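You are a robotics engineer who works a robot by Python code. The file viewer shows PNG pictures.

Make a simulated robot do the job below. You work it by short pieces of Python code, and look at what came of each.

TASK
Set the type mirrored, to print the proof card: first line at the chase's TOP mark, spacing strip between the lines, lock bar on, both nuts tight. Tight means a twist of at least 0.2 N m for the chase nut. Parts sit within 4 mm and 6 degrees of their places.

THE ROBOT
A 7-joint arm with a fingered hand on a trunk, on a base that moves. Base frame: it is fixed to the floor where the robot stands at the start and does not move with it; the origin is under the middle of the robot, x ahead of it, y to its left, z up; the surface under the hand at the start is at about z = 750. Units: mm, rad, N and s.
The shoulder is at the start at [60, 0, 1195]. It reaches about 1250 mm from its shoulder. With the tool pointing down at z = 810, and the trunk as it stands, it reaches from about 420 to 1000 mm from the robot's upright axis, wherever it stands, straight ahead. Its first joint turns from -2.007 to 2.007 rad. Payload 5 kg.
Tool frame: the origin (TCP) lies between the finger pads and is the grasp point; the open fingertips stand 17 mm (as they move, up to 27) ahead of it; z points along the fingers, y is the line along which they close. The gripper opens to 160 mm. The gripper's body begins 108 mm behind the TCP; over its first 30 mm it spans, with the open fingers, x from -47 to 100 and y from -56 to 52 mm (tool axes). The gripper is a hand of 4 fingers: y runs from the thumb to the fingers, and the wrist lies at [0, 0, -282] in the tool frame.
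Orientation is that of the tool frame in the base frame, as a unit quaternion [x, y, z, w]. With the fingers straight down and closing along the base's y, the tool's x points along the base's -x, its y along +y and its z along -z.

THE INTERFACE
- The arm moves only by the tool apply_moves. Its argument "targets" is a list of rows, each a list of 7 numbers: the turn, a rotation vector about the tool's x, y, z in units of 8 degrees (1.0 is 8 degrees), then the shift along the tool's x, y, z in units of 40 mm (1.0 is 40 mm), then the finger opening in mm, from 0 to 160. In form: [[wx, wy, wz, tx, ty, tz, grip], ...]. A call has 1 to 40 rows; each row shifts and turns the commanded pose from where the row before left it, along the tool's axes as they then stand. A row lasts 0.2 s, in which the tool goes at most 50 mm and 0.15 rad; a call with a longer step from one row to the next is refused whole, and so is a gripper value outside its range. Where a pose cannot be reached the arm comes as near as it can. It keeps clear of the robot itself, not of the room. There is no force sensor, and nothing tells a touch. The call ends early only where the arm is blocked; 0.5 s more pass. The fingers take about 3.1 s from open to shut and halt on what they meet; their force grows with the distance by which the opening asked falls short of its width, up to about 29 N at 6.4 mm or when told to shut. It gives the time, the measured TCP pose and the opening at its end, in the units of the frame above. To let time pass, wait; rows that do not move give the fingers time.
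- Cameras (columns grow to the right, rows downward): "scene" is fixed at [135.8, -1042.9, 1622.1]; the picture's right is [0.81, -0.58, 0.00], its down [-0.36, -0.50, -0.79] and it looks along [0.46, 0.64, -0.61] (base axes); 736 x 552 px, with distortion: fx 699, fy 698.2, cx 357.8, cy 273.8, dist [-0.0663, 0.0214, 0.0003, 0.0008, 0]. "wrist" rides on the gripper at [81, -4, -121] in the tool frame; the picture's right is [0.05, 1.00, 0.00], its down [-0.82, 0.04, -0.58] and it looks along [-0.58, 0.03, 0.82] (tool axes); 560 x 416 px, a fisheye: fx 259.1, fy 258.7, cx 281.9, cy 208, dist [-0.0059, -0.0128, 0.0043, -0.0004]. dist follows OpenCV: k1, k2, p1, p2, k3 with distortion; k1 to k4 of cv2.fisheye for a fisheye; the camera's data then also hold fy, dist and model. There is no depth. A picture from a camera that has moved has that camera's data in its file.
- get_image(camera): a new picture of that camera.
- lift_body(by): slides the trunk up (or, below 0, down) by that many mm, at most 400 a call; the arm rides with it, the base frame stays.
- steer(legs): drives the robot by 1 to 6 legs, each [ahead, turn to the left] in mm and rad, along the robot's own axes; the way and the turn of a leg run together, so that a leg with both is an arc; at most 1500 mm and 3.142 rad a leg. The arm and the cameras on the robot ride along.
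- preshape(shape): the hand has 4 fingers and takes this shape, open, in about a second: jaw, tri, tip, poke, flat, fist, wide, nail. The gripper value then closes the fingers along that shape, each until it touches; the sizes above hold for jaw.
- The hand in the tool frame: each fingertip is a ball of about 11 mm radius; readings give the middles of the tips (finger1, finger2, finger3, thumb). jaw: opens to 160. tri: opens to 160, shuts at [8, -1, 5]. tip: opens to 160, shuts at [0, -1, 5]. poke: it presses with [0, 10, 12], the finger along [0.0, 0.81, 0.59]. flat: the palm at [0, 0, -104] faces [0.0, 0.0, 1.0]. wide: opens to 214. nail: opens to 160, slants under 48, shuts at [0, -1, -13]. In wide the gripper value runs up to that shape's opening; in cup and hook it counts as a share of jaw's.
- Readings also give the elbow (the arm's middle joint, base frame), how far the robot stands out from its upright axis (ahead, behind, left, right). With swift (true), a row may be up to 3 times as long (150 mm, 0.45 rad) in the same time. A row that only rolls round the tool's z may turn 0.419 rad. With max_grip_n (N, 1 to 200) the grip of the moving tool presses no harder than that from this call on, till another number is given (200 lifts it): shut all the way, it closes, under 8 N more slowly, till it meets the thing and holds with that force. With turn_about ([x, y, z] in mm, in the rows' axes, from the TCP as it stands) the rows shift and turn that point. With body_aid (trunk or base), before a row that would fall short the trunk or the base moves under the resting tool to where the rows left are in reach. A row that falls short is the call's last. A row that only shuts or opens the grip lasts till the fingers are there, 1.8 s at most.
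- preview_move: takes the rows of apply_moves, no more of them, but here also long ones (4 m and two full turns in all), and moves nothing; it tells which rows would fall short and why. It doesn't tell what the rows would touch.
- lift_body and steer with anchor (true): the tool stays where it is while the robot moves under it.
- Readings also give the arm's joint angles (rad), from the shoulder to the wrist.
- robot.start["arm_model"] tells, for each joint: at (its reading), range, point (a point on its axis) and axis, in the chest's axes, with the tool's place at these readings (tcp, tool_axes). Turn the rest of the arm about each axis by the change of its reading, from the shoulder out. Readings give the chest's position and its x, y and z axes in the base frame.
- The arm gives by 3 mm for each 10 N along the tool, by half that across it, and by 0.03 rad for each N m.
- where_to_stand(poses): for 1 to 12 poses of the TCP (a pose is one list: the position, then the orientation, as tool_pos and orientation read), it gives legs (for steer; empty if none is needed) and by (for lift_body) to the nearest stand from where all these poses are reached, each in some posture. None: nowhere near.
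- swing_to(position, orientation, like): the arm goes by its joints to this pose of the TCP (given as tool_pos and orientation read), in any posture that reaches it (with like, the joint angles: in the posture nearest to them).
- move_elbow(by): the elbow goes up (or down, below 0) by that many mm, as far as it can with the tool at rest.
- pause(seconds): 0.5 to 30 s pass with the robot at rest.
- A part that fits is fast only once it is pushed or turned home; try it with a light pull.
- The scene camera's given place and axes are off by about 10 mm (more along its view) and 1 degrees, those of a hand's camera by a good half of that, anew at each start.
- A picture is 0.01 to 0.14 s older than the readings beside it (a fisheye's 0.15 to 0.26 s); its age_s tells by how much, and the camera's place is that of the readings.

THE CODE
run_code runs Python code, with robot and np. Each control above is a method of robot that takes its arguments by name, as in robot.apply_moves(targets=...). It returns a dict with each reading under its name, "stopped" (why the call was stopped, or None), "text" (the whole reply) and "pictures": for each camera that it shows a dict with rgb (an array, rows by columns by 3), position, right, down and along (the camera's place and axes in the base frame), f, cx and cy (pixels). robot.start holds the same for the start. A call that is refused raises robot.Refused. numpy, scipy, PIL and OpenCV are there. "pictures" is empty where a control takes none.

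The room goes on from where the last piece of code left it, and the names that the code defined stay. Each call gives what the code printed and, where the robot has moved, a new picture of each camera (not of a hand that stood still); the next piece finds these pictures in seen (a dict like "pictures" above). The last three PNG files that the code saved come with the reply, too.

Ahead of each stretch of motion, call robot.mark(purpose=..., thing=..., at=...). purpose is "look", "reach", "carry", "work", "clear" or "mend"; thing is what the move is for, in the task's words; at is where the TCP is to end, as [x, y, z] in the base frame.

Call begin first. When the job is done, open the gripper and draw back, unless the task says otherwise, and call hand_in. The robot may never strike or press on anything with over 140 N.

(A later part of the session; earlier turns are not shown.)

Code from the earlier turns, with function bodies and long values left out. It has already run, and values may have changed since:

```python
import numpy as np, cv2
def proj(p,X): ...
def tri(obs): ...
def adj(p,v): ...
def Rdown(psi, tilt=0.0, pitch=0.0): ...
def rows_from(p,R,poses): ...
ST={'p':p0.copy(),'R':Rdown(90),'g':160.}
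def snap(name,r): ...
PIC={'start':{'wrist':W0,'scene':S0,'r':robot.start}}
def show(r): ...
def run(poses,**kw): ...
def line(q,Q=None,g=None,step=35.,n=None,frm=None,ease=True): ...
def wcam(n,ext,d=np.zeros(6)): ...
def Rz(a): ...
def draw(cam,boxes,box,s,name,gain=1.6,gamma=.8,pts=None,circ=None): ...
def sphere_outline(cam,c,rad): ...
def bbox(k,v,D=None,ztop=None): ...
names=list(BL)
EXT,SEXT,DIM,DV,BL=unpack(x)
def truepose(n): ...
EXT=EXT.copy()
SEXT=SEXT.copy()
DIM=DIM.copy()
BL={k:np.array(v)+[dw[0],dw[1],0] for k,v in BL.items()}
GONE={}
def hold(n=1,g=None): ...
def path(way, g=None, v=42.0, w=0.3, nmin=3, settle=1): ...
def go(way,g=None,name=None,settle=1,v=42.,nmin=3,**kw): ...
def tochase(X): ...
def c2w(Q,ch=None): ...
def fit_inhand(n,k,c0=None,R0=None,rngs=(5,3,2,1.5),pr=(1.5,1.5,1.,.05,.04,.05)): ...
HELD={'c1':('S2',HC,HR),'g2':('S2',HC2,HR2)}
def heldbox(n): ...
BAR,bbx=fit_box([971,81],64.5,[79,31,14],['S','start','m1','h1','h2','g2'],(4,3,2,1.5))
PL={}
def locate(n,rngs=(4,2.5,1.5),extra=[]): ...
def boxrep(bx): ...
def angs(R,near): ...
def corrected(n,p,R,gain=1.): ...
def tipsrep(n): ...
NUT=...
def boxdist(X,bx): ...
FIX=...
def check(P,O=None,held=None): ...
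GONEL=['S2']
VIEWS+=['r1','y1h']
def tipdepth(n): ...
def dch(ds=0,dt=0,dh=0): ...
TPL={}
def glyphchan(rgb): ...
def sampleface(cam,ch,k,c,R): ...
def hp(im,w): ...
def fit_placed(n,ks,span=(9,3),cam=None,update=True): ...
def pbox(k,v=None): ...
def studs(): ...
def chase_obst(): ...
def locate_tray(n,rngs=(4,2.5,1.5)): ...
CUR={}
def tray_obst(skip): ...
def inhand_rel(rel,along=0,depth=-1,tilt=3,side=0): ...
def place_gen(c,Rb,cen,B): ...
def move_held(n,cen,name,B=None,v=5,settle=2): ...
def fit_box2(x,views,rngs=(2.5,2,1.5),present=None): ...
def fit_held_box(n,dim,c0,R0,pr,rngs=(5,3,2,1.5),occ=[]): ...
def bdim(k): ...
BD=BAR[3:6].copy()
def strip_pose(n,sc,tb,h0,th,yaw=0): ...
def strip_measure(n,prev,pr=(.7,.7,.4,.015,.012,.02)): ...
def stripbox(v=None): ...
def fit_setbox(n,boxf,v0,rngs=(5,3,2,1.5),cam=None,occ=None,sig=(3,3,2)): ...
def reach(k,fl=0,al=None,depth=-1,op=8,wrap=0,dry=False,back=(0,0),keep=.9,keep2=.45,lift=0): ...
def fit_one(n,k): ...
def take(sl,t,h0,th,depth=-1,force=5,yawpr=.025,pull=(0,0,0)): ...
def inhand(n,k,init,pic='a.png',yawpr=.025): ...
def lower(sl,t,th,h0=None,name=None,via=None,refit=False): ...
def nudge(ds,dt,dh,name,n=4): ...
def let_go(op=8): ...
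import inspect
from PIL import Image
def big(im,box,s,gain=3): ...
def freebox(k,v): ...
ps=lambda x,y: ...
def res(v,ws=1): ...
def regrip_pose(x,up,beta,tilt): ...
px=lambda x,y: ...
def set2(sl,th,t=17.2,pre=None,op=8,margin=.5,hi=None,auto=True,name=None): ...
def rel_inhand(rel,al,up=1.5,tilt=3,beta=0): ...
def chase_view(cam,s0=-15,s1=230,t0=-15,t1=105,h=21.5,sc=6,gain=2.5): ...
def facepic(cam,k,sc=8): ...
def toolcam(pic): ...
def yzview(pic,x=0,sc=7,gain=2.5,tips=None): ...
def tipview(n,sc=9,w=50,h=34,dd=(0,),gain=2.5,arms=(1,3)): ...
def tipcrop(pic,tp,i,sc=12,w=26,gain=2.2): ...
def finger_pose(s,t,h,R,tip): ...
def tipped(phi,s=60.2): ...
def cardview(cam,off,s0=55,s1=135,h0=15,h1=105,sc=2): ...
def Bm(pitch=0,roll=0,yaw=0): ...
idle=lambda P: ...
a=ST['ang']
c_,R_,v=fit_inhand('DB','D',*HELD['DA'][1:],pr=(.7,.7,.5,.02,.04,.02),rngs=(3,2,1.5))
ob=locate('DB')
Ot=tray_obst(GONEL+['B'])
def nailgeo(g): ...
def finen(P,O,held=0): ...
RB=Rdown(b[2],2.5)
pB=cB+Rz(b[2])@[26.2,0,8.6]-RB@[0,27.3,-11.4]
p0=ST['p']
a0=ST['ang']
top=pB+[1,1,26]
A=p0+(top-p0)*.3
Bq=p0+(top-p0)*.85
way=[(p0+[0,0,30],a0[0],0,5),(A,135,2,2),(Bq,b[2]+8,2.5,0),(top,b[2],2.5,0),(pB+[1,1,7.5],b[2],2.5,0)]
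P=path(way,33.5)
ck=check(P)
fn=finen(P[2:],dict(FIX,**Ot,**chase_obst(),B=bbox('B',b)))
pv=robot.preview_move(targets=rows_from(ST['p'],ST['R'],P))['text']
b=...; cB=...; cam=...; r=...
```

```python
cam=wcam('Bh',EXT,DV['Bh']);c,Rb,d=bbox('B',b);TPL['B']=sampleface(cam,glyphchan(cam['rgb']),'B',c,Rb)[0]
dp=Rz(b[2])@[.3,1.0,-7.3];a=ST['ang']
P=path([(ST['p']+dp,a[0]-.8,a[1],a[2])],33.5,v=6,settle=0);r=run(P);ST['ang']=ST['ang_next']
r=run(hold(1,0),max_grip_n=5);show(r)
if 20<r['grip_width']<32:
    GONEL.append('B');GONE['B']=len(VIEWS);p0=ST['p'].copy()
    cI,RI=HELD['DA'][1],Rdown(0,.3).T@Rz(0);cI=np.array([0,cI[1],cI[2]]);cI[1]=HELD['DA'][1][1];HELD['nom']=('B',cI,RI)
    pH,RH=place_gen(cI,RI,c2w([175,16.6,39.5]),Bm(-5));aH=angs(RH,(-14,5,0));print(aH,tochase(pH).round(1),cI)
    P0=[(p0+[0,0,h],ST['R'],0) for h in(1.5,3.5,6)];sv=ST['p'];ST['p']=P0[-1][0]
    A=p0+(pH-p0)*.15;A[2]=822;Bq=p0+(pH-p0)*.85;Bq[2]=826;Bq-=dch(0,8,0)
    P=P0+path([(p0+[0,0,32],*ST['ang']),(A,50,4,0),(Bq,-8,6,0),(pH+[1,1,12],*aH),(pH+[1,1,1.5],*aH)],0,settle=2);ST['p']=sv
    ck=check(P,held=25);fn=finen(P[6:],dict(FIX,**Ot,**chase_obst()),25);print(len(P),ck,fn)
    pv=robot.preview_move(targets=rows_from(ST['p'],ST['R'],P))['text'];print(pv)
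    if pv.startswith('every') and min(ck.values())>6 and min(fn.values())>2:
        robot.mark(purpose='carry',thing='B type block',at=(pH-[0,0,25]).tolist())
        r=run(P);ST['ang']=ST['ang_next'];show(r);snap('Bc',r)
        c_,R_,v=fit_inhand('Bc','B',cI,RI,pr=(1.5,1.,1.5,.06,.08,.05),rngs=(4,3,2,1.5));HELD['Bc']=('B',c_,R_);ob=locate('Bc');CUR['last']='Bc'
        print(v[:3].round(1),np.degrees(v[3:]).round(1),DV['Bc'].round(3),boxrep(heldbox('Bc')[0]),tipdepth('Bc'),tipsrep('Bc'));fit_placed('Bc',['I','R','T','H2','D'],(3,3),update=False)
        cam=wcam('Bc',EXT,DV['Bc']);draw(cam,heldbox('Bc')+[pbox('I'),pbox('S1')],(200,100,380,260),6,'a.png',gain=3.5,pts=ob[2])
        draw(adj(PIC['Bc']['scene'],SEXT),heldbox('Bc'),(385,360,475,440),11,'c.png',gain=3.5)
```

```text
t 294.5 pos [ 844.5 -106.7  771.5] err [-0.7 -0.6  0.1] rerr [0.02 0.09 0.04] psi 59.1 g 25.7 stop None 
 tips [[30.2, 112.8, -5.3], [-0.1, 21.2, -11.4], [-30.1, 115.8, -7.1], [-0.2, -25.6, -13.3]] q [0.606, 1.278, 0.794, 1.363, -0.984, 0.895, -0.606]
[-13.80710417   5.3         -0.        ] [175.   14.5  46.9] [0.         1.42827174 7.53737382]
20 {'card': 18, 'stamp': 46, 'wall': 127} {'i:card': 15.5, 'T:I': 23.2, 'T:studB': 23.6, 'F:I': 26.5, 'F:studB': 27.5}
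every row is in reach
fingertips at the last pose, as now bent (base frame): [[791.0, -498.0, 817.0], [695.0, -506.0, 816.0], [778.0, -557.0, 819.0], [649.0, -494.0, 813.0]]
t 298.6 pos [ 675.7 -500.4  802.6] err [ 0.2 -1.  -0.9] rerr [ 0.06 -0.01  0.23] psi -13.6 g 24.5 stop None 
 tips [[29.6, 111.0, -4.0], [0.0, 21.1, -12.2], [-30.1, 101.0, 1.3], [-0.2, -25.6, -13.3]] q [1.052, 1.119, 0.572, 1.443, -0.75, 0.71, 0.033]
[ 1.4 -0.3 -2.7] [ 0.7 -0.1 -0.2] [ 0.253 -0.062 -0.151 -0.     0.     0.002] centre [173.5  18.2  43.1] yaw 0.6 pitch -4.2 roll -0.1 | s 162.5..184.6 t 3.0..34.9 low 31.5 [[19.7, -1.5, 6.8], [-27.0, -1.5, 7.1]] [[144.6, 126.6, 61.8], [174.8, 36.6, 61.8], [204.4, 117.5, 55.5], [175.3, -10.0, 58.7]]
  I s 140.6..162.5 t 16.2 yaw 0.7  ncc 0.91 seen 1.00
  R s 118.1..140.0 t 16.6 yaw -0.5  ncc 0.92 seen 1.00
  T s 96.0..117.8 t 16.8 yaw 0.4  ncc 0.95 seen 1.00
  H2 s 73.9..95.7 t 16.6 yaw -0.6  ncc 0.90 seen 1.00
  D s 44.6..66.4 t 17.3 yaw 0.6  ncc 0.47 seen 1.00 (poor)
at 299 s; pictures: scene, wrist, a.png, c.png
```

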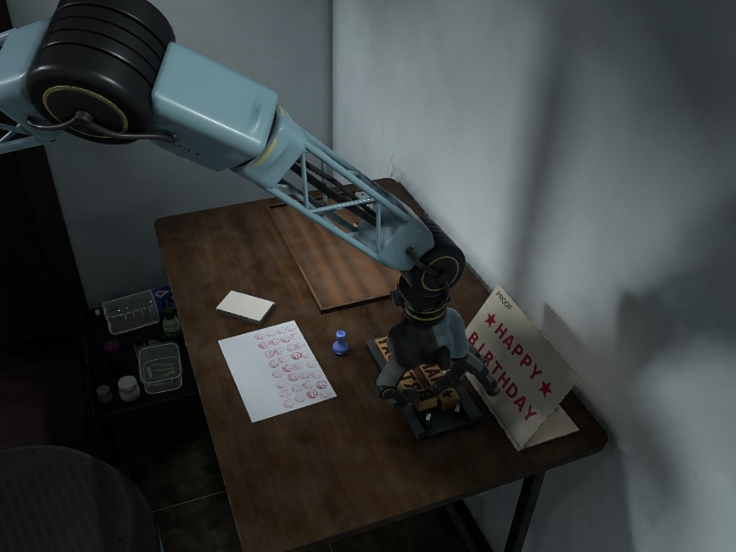

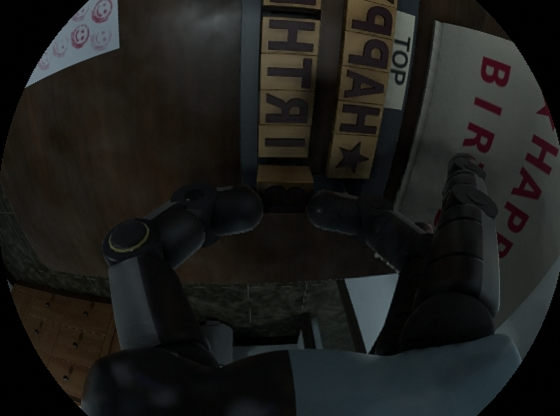

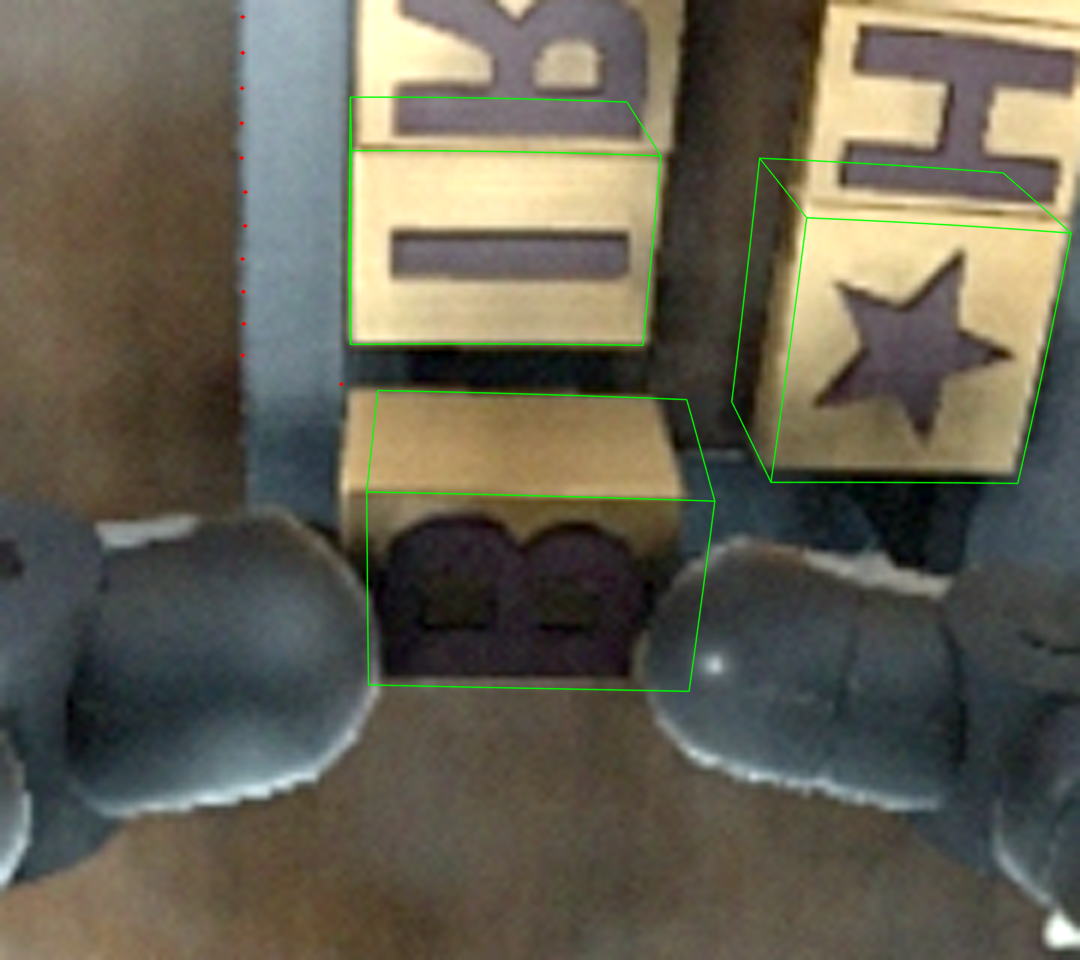

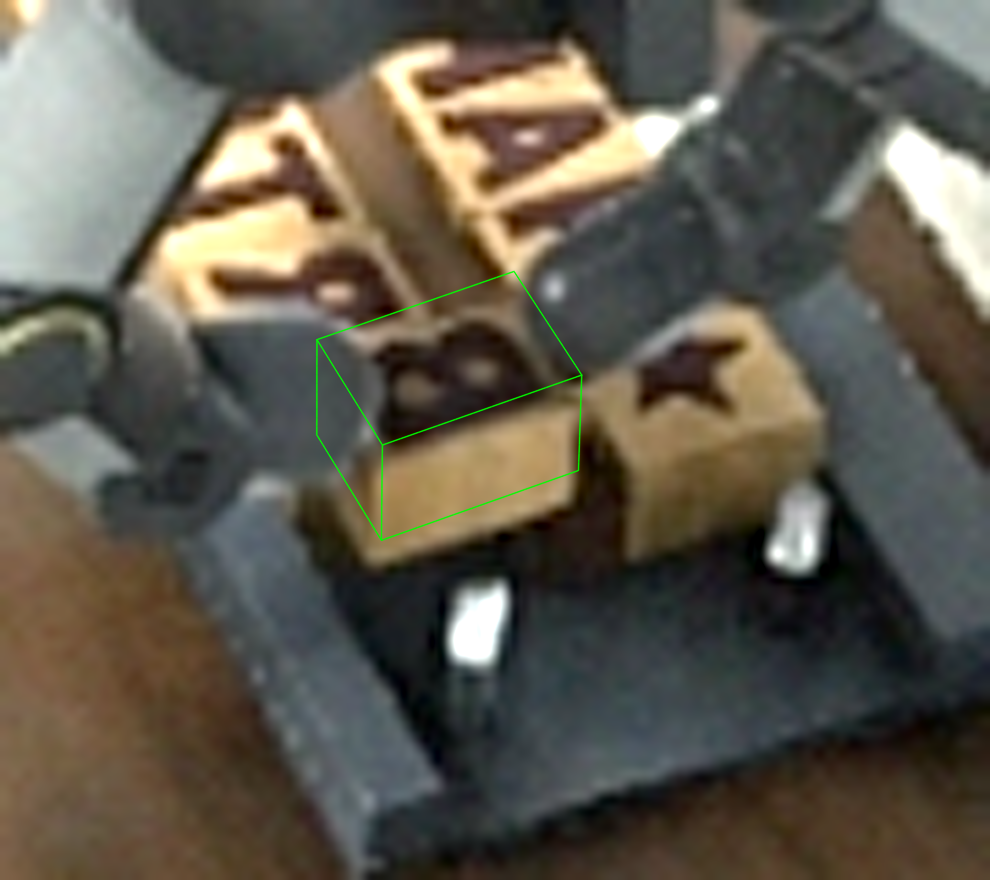

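```python
c_,R_,v=fit_inhand('Bc','B',cI+[0,-2.6,0],RI,pr=(1.5,1.,1.,.06,.08,.05),rngs=(3,2,1.5));HELD['Bc']=('B',c_,R_);ob=locate('Bc')
print(v[:3].round(1),np.degrees(v[3:]).round(1),DV['Bc'].round(3),boxrep(heldbox('Bc')[0]),tipdepth('Bc'),tipsrep('Bc'));fit_placed('Bc',['I','R','S1','H1'],(3,3),update=False)
cam=wcam('Bc',EXT,DV['Bc']);draw(cam,heldbox('Bc')+[pbox('I'),pbox('S1')],(200,100,380,260),6,'a.png',gain=3.5,pts=ob[2])
draw(adj(PIC['Bc']['scene'],SEXT),heldbox('Bc')+studs()+[pbox('S1')],(385,360,475,440),11,'c.png',gain=3.5)
```

```text
[ 0.9 -0.6 -1.8] [ 1.  -0.1  0.4] [ 0.239 -0.059 -0.139 -0.     0.     0.002] centre [174.   15.4  41.9] yaw -0.1 pitch -3.8 roll -0.0 | s 163.1..185.0 t 0.3..32.0 low 30.4 [[22.4, -0.7, 7.9], [-24.3, -1.3, 8.0]] [[144.6, 126.6, 61.8], [174.8, 36.5, 61.8], [204.4, 117.5, 55.6], [175.3, -10.1, 58.7]]
  I s 140.6..162.5 t 16.1 yaw 0.7  ncc 0.91 seen 1.00
  R s 118.1..140.0 t 16.6 yaw -0.5  ncc 0.92 seen 1.00
  S1 s 145.4..178.2 t 64.5 yaw 0.4  ncc 0.88 seen 0.98
  H1 s 122.7..144.5 t 63.7 yaw 0.1  ncc 0.93 seen 1.00
at 299 s; pictures: a.png, c.png
```

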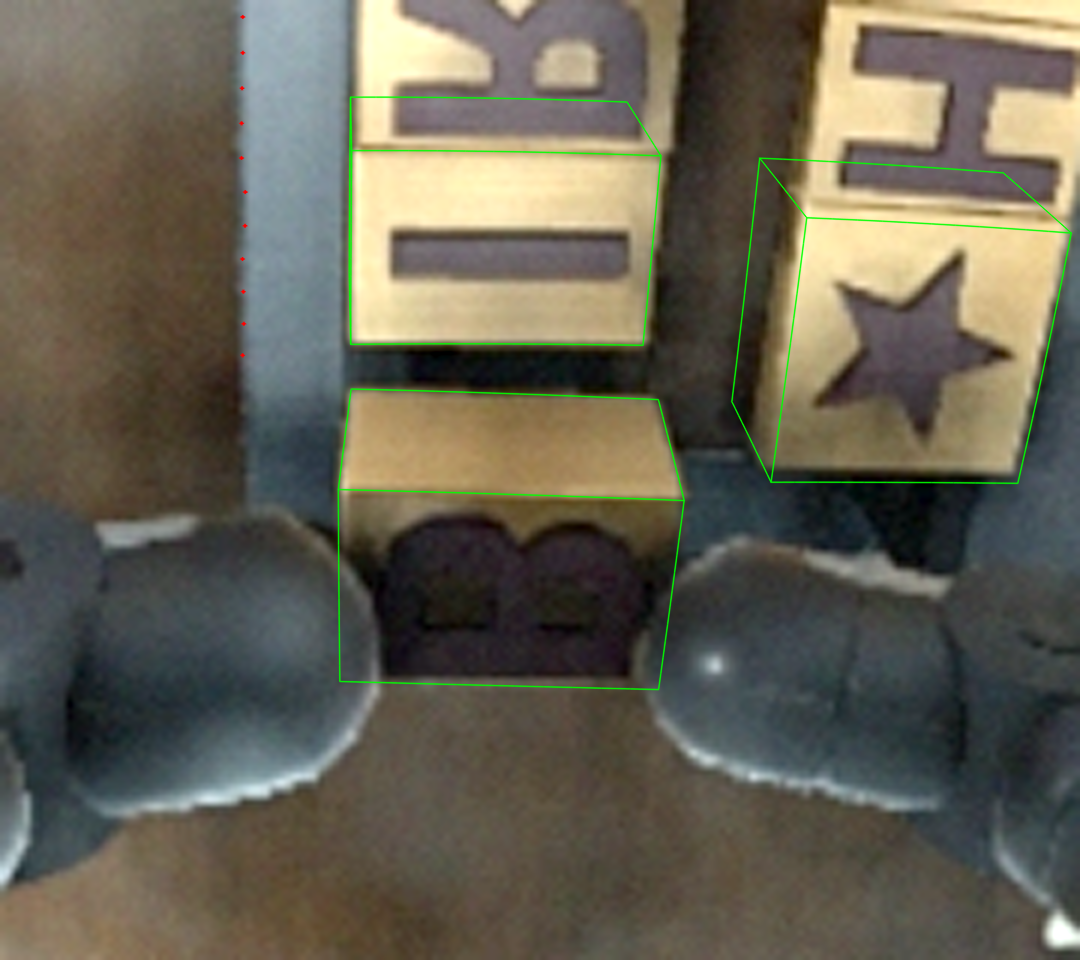

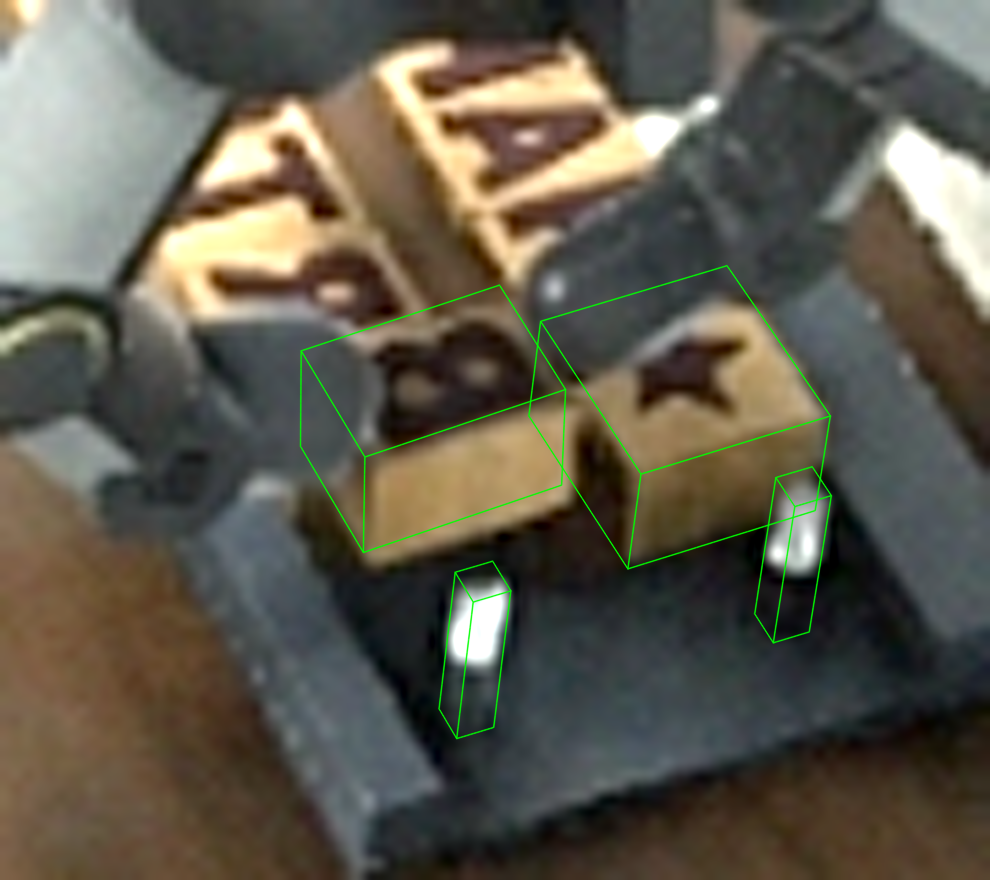

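```python
p,R=corrected('Bc',*place_gen(*HELD['Bc'][1:],c2w([175.3,16.7,16.0]),Bm(-6.5)));a=angs(R,ST['ang']);print(a,tochase(p).round(1))
way=[(p+[0,0,19],*a),(p,*a)];P=path(way,0,v=8);print(check(P,held=25),finen(P,dict(FIX,**chase_obst()),25))
r=go(way,0,name='Bd',v=8,settle=1);HELD['Bd']=HELD['Bc'];ob=locate('Bd');CUR['last']='Bd'
print(DV['Bd'].round(3),boxrep(heldbox('Bd')[0]),tipsrep('Bd'));fit_placed('Bd',['I','R','S1','H1'],(3,3),update=False)
cam=wcam('Bd',EXT,DV['Bd']);draw(cam,heldbox('Bd')+[pbox('I')],(200,100,380,260),6,'a.png',gain=3.5,pts=ob[2])
draw(adj(PIC['Bd']['scene'],SEXT),heldbox('Bd'),(385,360,505,440),9,'c.png',gain=3.5)
```

```text
[-13.74313981   7.95961383   0.00440755] [175.   16.2  22.5]
{'card': 7, 'stamp': 126, 'wall': 152} {'i:card': 5.0, 'T:bot': 5.1, 'F:x0': 6.2, 'T:I': 7.1, 'F:S1': 7.9}
t 300.1 pos [ 675.1 -502.4  775.7] err [-1.1 -1.5 -2. ] rerr [0.08 0.19 0.15] psi -13.6 g 24.2 stop None 
 tips [[29.6, 111.0, -4.0], [0.0, 21.1, -12.2], [-30.1, 101.0, 1.3], [-0.2, -25.6, -13.3]] q [1.063, 1.148, 0.565, 1.461, -0.796, 0.63, 0.061]
[-0.698 -0.38   1.353 -0.    -0.001  0.001] centre [175.7  16.5  16.4] yaw -0.0 pitch -6.4 roll 0.0 | s 164.8..186.7 t 1.9..33.5 low 4.3 [[146.3, 126.7, 41.3], [176.5, 36.7, 37.3], [206.0, 117.9, 34.7], [177.0, -9.7, 32.1]]
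  I s 140.8..162.6 t 15.9 yaw 0.3  ncc 0.86 seen 1.00
  R s 118.3..140.2 t 16.3 yaw -1.4  ncc 0.83 seen 1.00
  S1 s 145.5..178.4 t 64.4 yaw 0.3  ncc 0.87 seen 0.75
  H1 s 122.7..144.6 t 63.7 yaw 0.3  ncc 0.92 seen 1.00
at 300 s; pictures: scene, wrist, a.png, c.png
```

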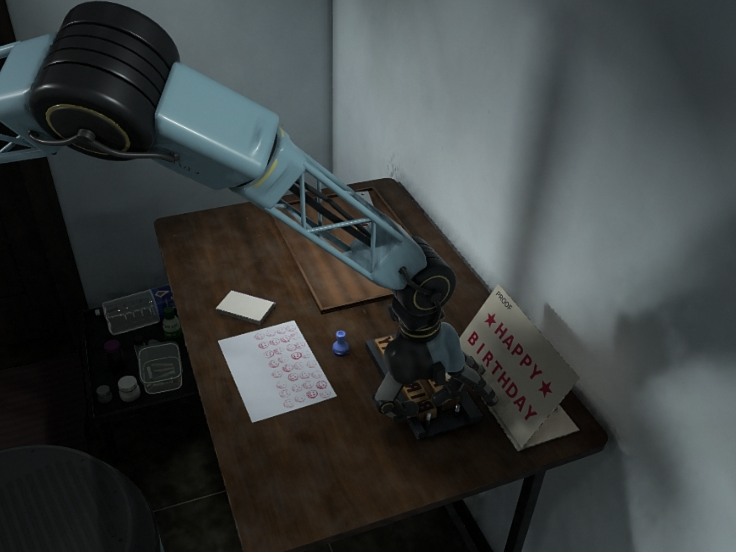

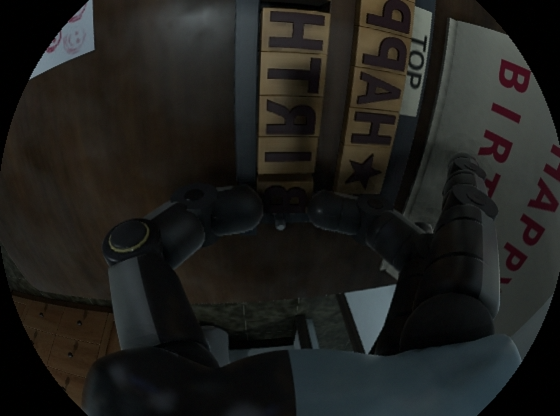

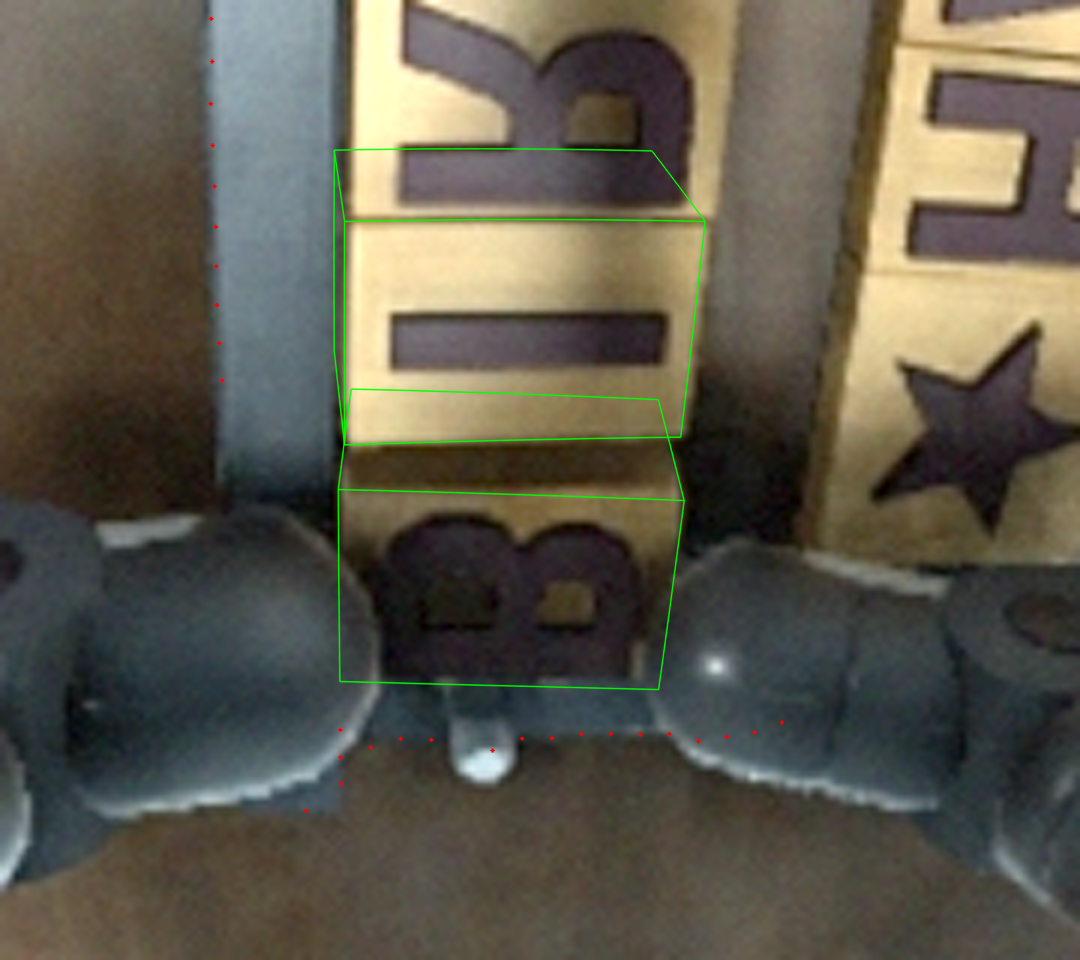

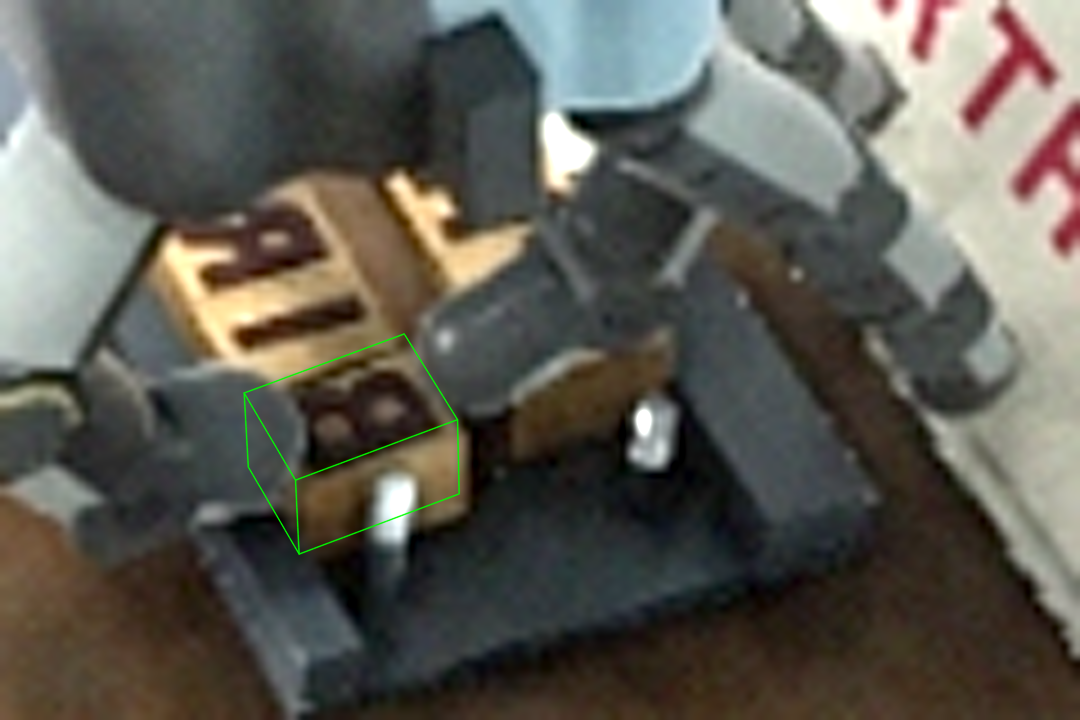

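```python
robot.mark(purpose='work',thing='B type block',at=(ST['p']+dch(-11.3,0,-.5)).tolist())
P=line(ST['p']+dch(-11.3,0,-.5),n=6);r=run(P+[P[-1]]);show(r);snap('Be',r);HELD['Be']=HELD['Bc']
for k in ('I','R','T','H2'): PL[k]=PL[k]-[6.8,0,0]
ob=locate('Be');CUR['last']='Be'
print(DV['Be'].round(3),boxrep(heldbox('Be')[0]));fit_placed('Be',['I','R','T','H2','D','S1','H1'],(3,3),update=False)
cam=wcam('Be',EXT,DV['Be']);draw(cam,heldbox('Be'),(200,0,380,260),4,'a.png',gain=3.5)
draw(adj(PIC['Be']['scene'],SEXT),[],(365,330,505,440),8,'c.png',gain=3.5)
```

```text
t 301.7 pos [ 678.  -492.4  775.5] err [-0.9 -2.5 -1.7] rerr [ 0.02  0.28 -0.02] psi -13.8 g 22.6 stop None 
 tips [[29.6, 111.0, -4.0], [-0.6, 22.4, -10.8], [-30.4, 99.8, 2.1], [0.9, -24.5, -14.0]] q [1.049, 1.141, 0.557, 1.477, -0.796, 0.62, 0.082]
[-0.674 -1.082  0.6   -0.001  0.001  0.001] centre [164.9  16.3  14.9] yaw -0.2 pitch -6.3 roll -0.1 | s 154.0..175.9 t 1.7..33.3 low 2.7
  I s 133.7..155.6 t 16.0 yaw -0.0  ncc 0.86 seen 0.94
  R s 111.2..133.1 t 16.2 yaw -1.5  ncc 0.82 seen 1.00
  T s 89.1..111.0 t 16.7 yaw -0.4  ncc 0.87 seen 1.00
  H2 s 67.1..88.9 t 16.7 yaw -0.5  ncc 0.90 seen 1.00
  D s 44.4..66.3 t 17.6 yaw 0.2  ncc 0.62 seen 1.00 (poor)
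  S1 s 145.5..178.4 t 64.5 yaw 0.2  ncc 0.88 seen 0.37
  H1 s 122.7..144.5 t 63.7 yaw 0.3  ncc 0.87 seen 1.00
at 302 s; pictures: scene, wrist, a.png, c.png
```

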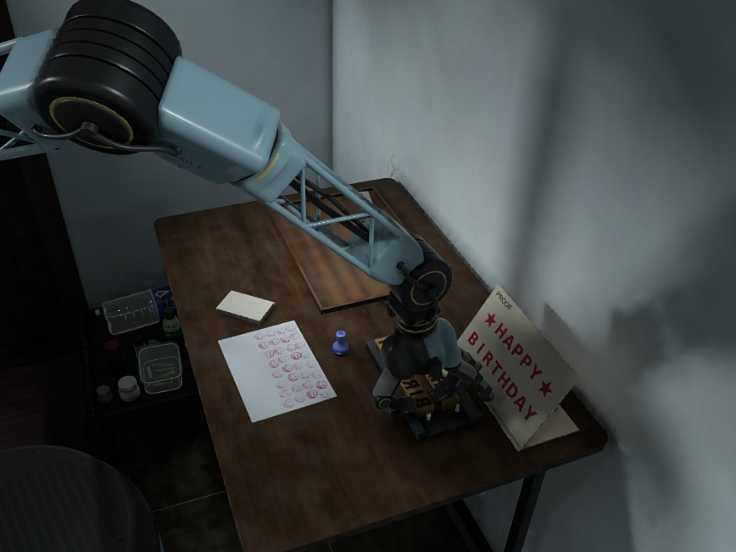

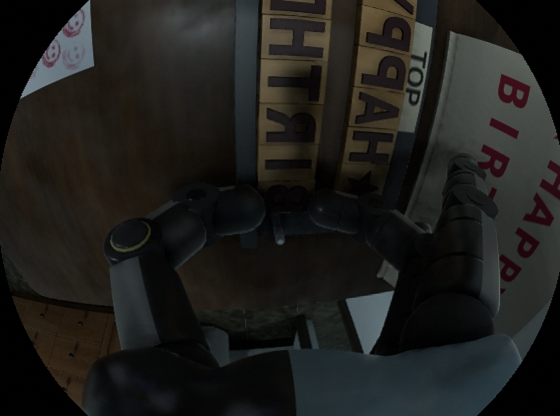

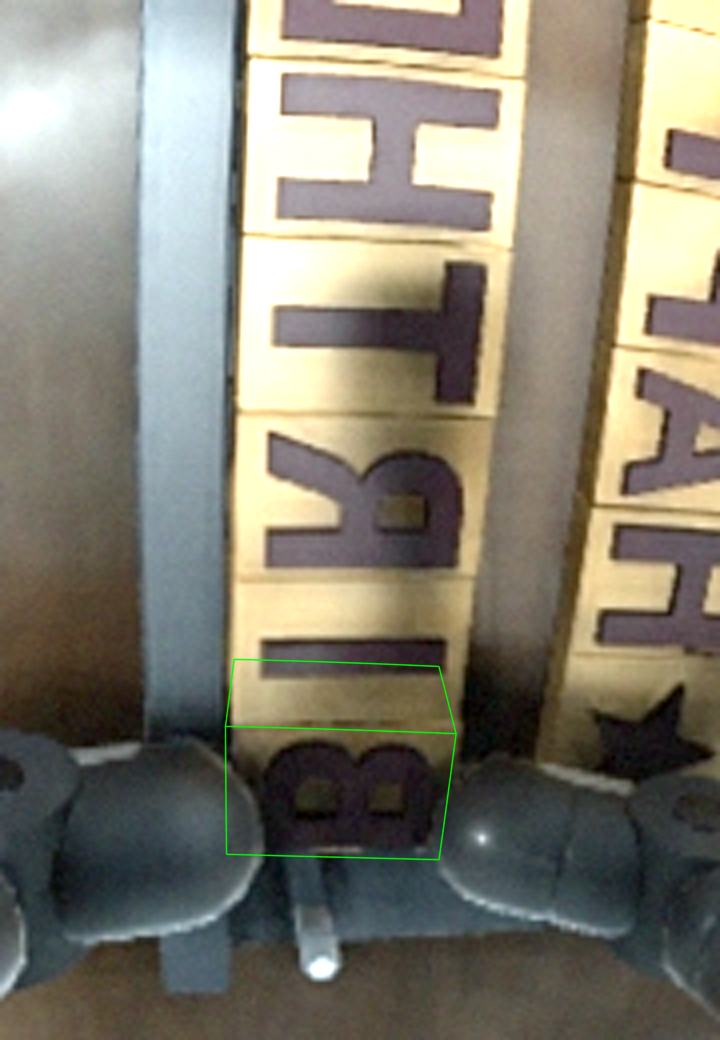

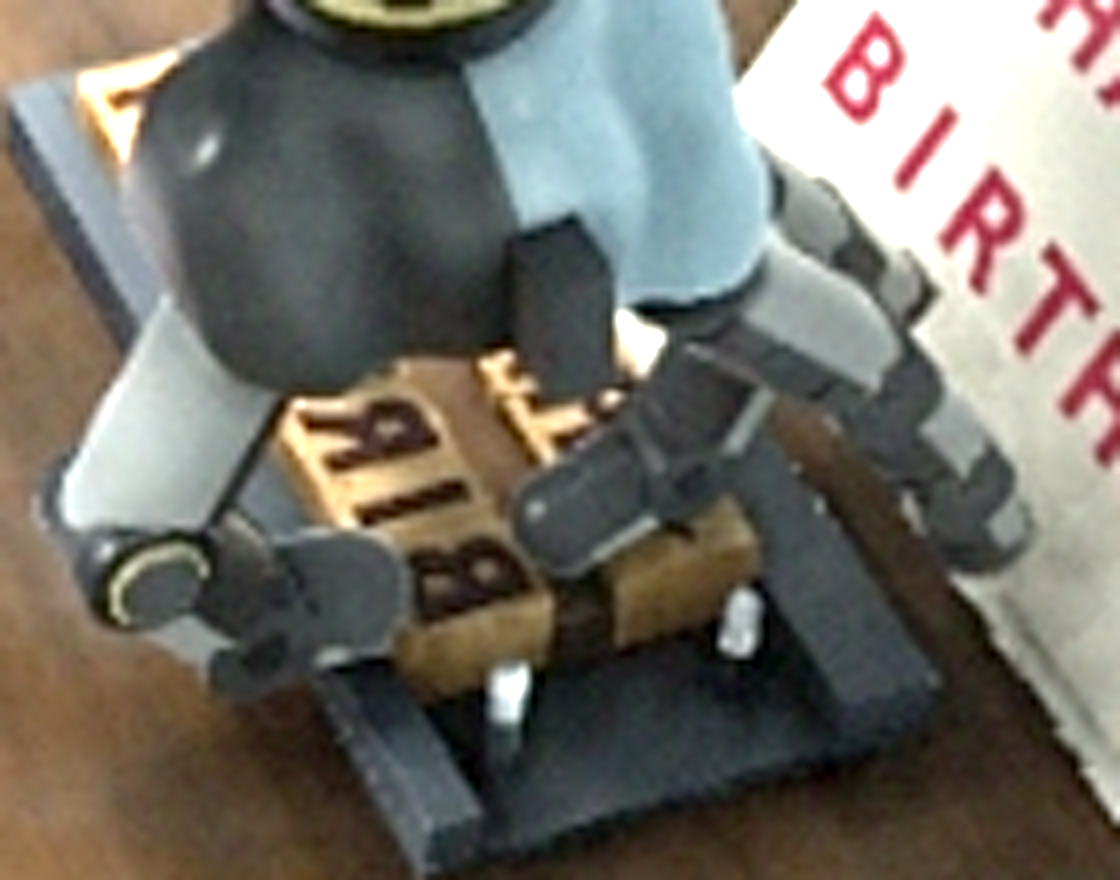

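```python
robot.mark(purpose='clear',thing='B type block',at=ST['p'].tolist())
r=run(hold(1,32));show(r);snap('Bp',r);PL['B']=np.array([166.3,17.,0]);locate('Bp')
fit_placed('Bp',['B','I','R','T','H2'],(3,3))
cam=wcam('Bp',EXT,DV['Bp']);draw(cam,[pbox('B')],(200,120,380,260),6,'a.png',gain=4)
draw(adj(PIC['Bp']['scene'],SEXT),[pbox('B')],(385,360,505,440),9,'c.png',gain=3.5)
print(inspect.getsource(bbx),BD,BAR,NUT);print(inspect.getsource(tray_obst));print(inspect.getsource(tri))
```

```text
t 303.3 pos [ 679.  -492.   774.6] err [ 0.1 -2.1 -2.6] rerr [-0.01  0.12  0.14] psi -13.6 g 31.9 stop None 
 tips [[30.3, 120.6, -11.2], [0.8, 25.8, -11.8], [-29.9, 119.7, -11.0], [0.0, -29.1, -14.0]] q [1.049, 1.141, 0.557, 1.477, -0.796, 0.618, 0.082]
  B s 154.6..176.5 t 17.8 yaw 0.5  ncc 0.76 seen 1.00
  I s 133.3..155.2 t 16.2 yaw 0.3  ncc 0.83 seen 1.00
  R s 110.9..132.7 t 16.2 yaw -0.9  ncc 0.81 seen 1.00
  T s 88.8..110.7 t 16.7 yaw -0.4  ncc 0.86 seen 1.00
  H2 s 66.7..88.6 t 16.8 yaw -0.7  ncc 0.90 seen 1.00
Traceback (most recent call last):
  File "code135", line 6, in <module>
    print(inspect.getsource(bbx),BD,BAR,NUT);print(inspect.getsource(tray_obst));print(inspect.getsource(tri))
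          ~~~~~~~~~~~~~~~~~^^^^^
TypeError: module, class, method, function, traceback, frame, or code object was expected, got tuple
at 303 s; pictures: scene, wrist, a.png, c.png
```

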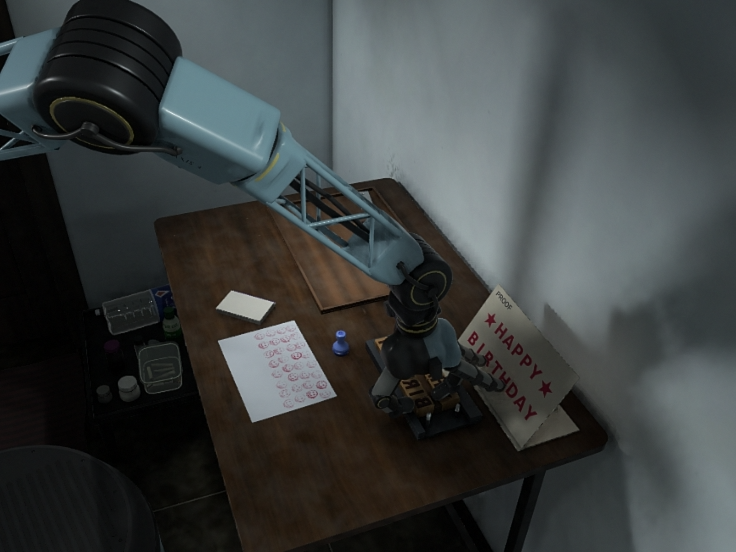

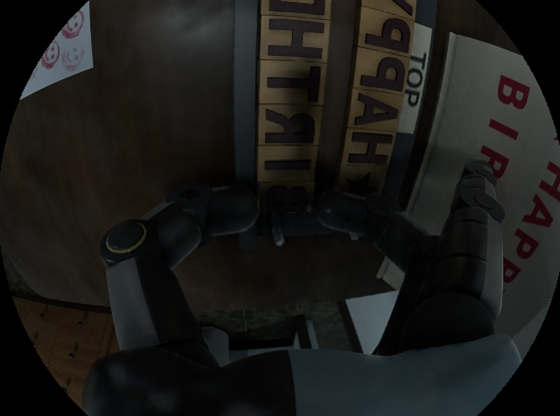

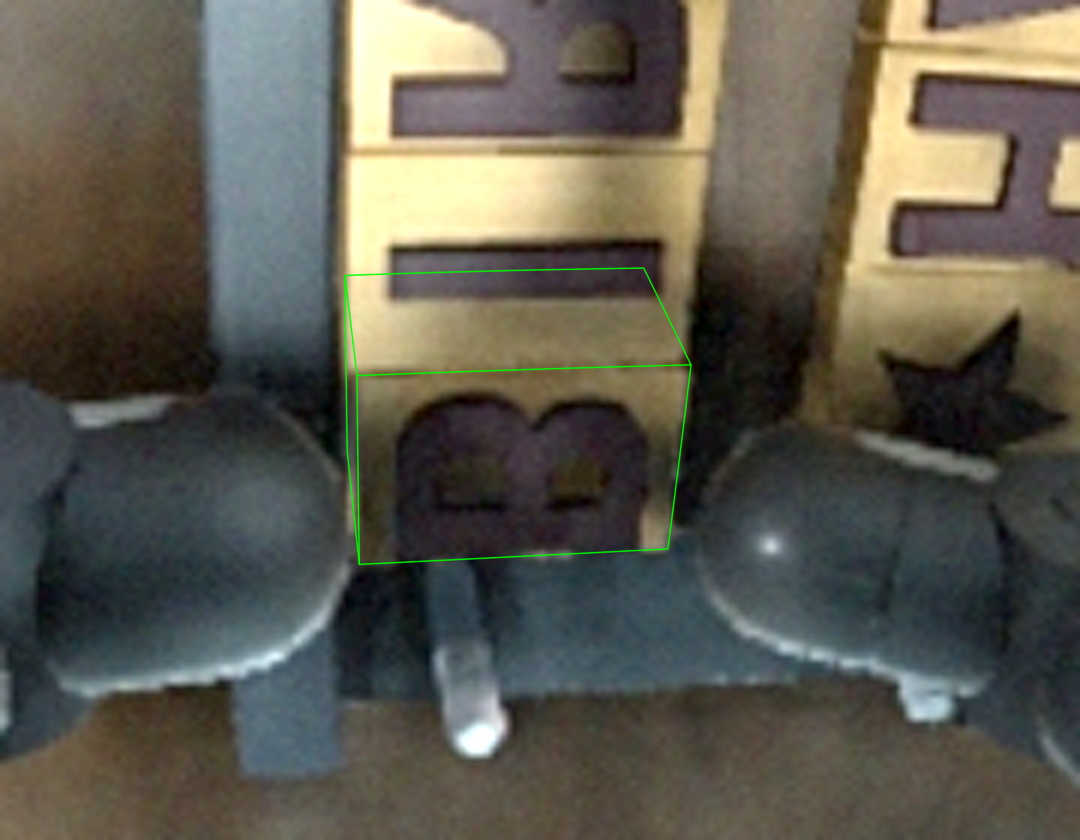

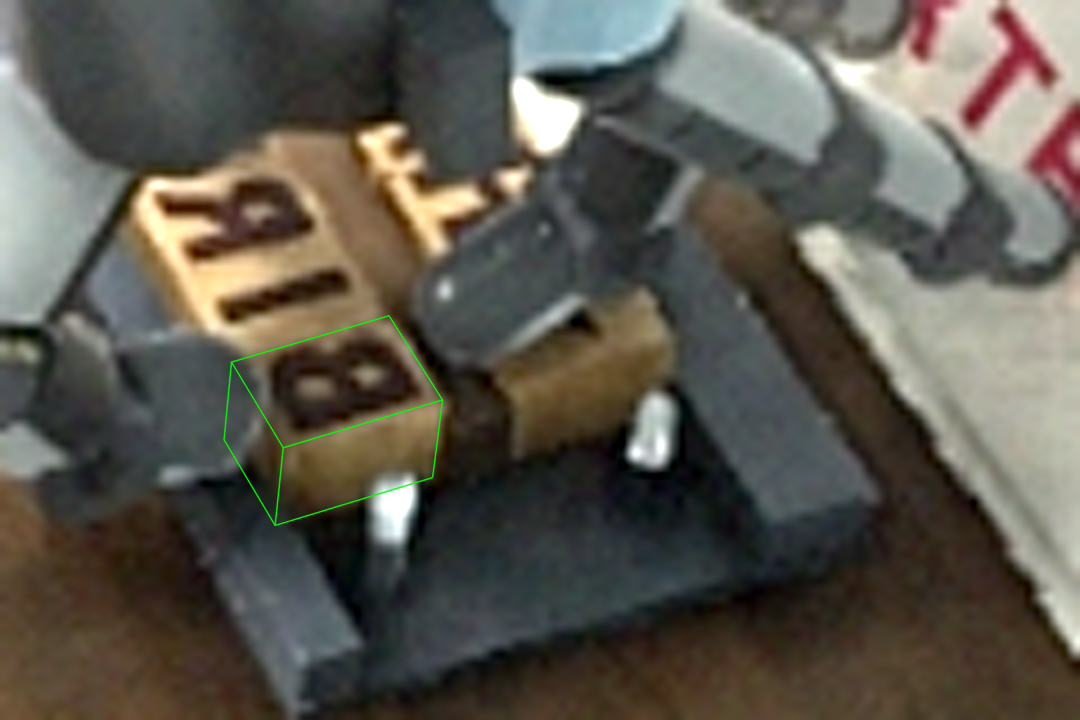

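```python
print(bbx,BD,BAR,NUT)
def ring(c,r,n=40,R=np.eye(3)): a=np.linspace(0,2*np.pi,n);return c+np.c_[r*np.cos(a),r*np.sin(a),0*a]@R.T
def studpic(n,t,cam=None,sc=12,w=16,s=195.7,hs=(0,15.6,28),gain=None,rad=3):
    cam=cam or wcam(n,EXT,DV[n]);uv=proj(cam,c2w([s,t,17])[None])[0].round().astype(int)
    bx=(uv[0]-w,uv[1]-w-6,uv[0]+w,uv[1]+w+6)
    if bx[0]<0 or bx[1]<0 or bx[2]>cam['rgb'].shape[1] or bx[3]>cam['rgb'].shape[0]: return np.zeros((sc*(2*w+12),sc*2*w,3),np.uint8)
    g=gain or 200/max(30,np.percentile(cam['rgb'][bx[1]:bx[3],bx[0]:bx[2]],98))
    im=draw(cam,[],bx,sc,None,gain=g,gamma=.65,circ=[ring(c2w([s,t,h]),rad) for h in hs]);cv2.putText(im,n,(5,20),0,.7,(255,255,0),2);return im
Image.fromarray(np.vstack([np.hstack([studpic(n,14.3,sc=10) for n in ns]) for ns in(('Bp','Iq','Rp','Rc'),('Rm','Tp','S1p','stc'),('Dm','Dp','Y2p','A1p'))])).save('a.png')
Image.fromarray(np.vstack([np.hstack([studpic(n,66.3,sc=10) for n in ns]) for ns in(('Dp','Y2p','A2p','S1p'),('Dm','Du','stc','P2p'),('S1c','S1d','stq','y1p'))])).save('b.png')
```

```text
(array([971.0195513 ,  80.21346339, 762.3468568 ]), array([[ 0.41648972, -0.90914043,  0.        ],
       [ 0.90914043,  0.41648972,  0.        ],
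       [ 0.        ,  0.        ,  1.        ]]), array([77.42043233, 31.46838213, 15.61527443])) [77.42043233 31.46838213 15.61527443] [971.0195513   80.21346339  65.38683369  77.42043233  31.46838213  15.61527443] [array([ 858.6, -213. ,  767.5]), array([966.8, -48.6, 766.9])]
at 303 s; pictures: a.png, b.png
```

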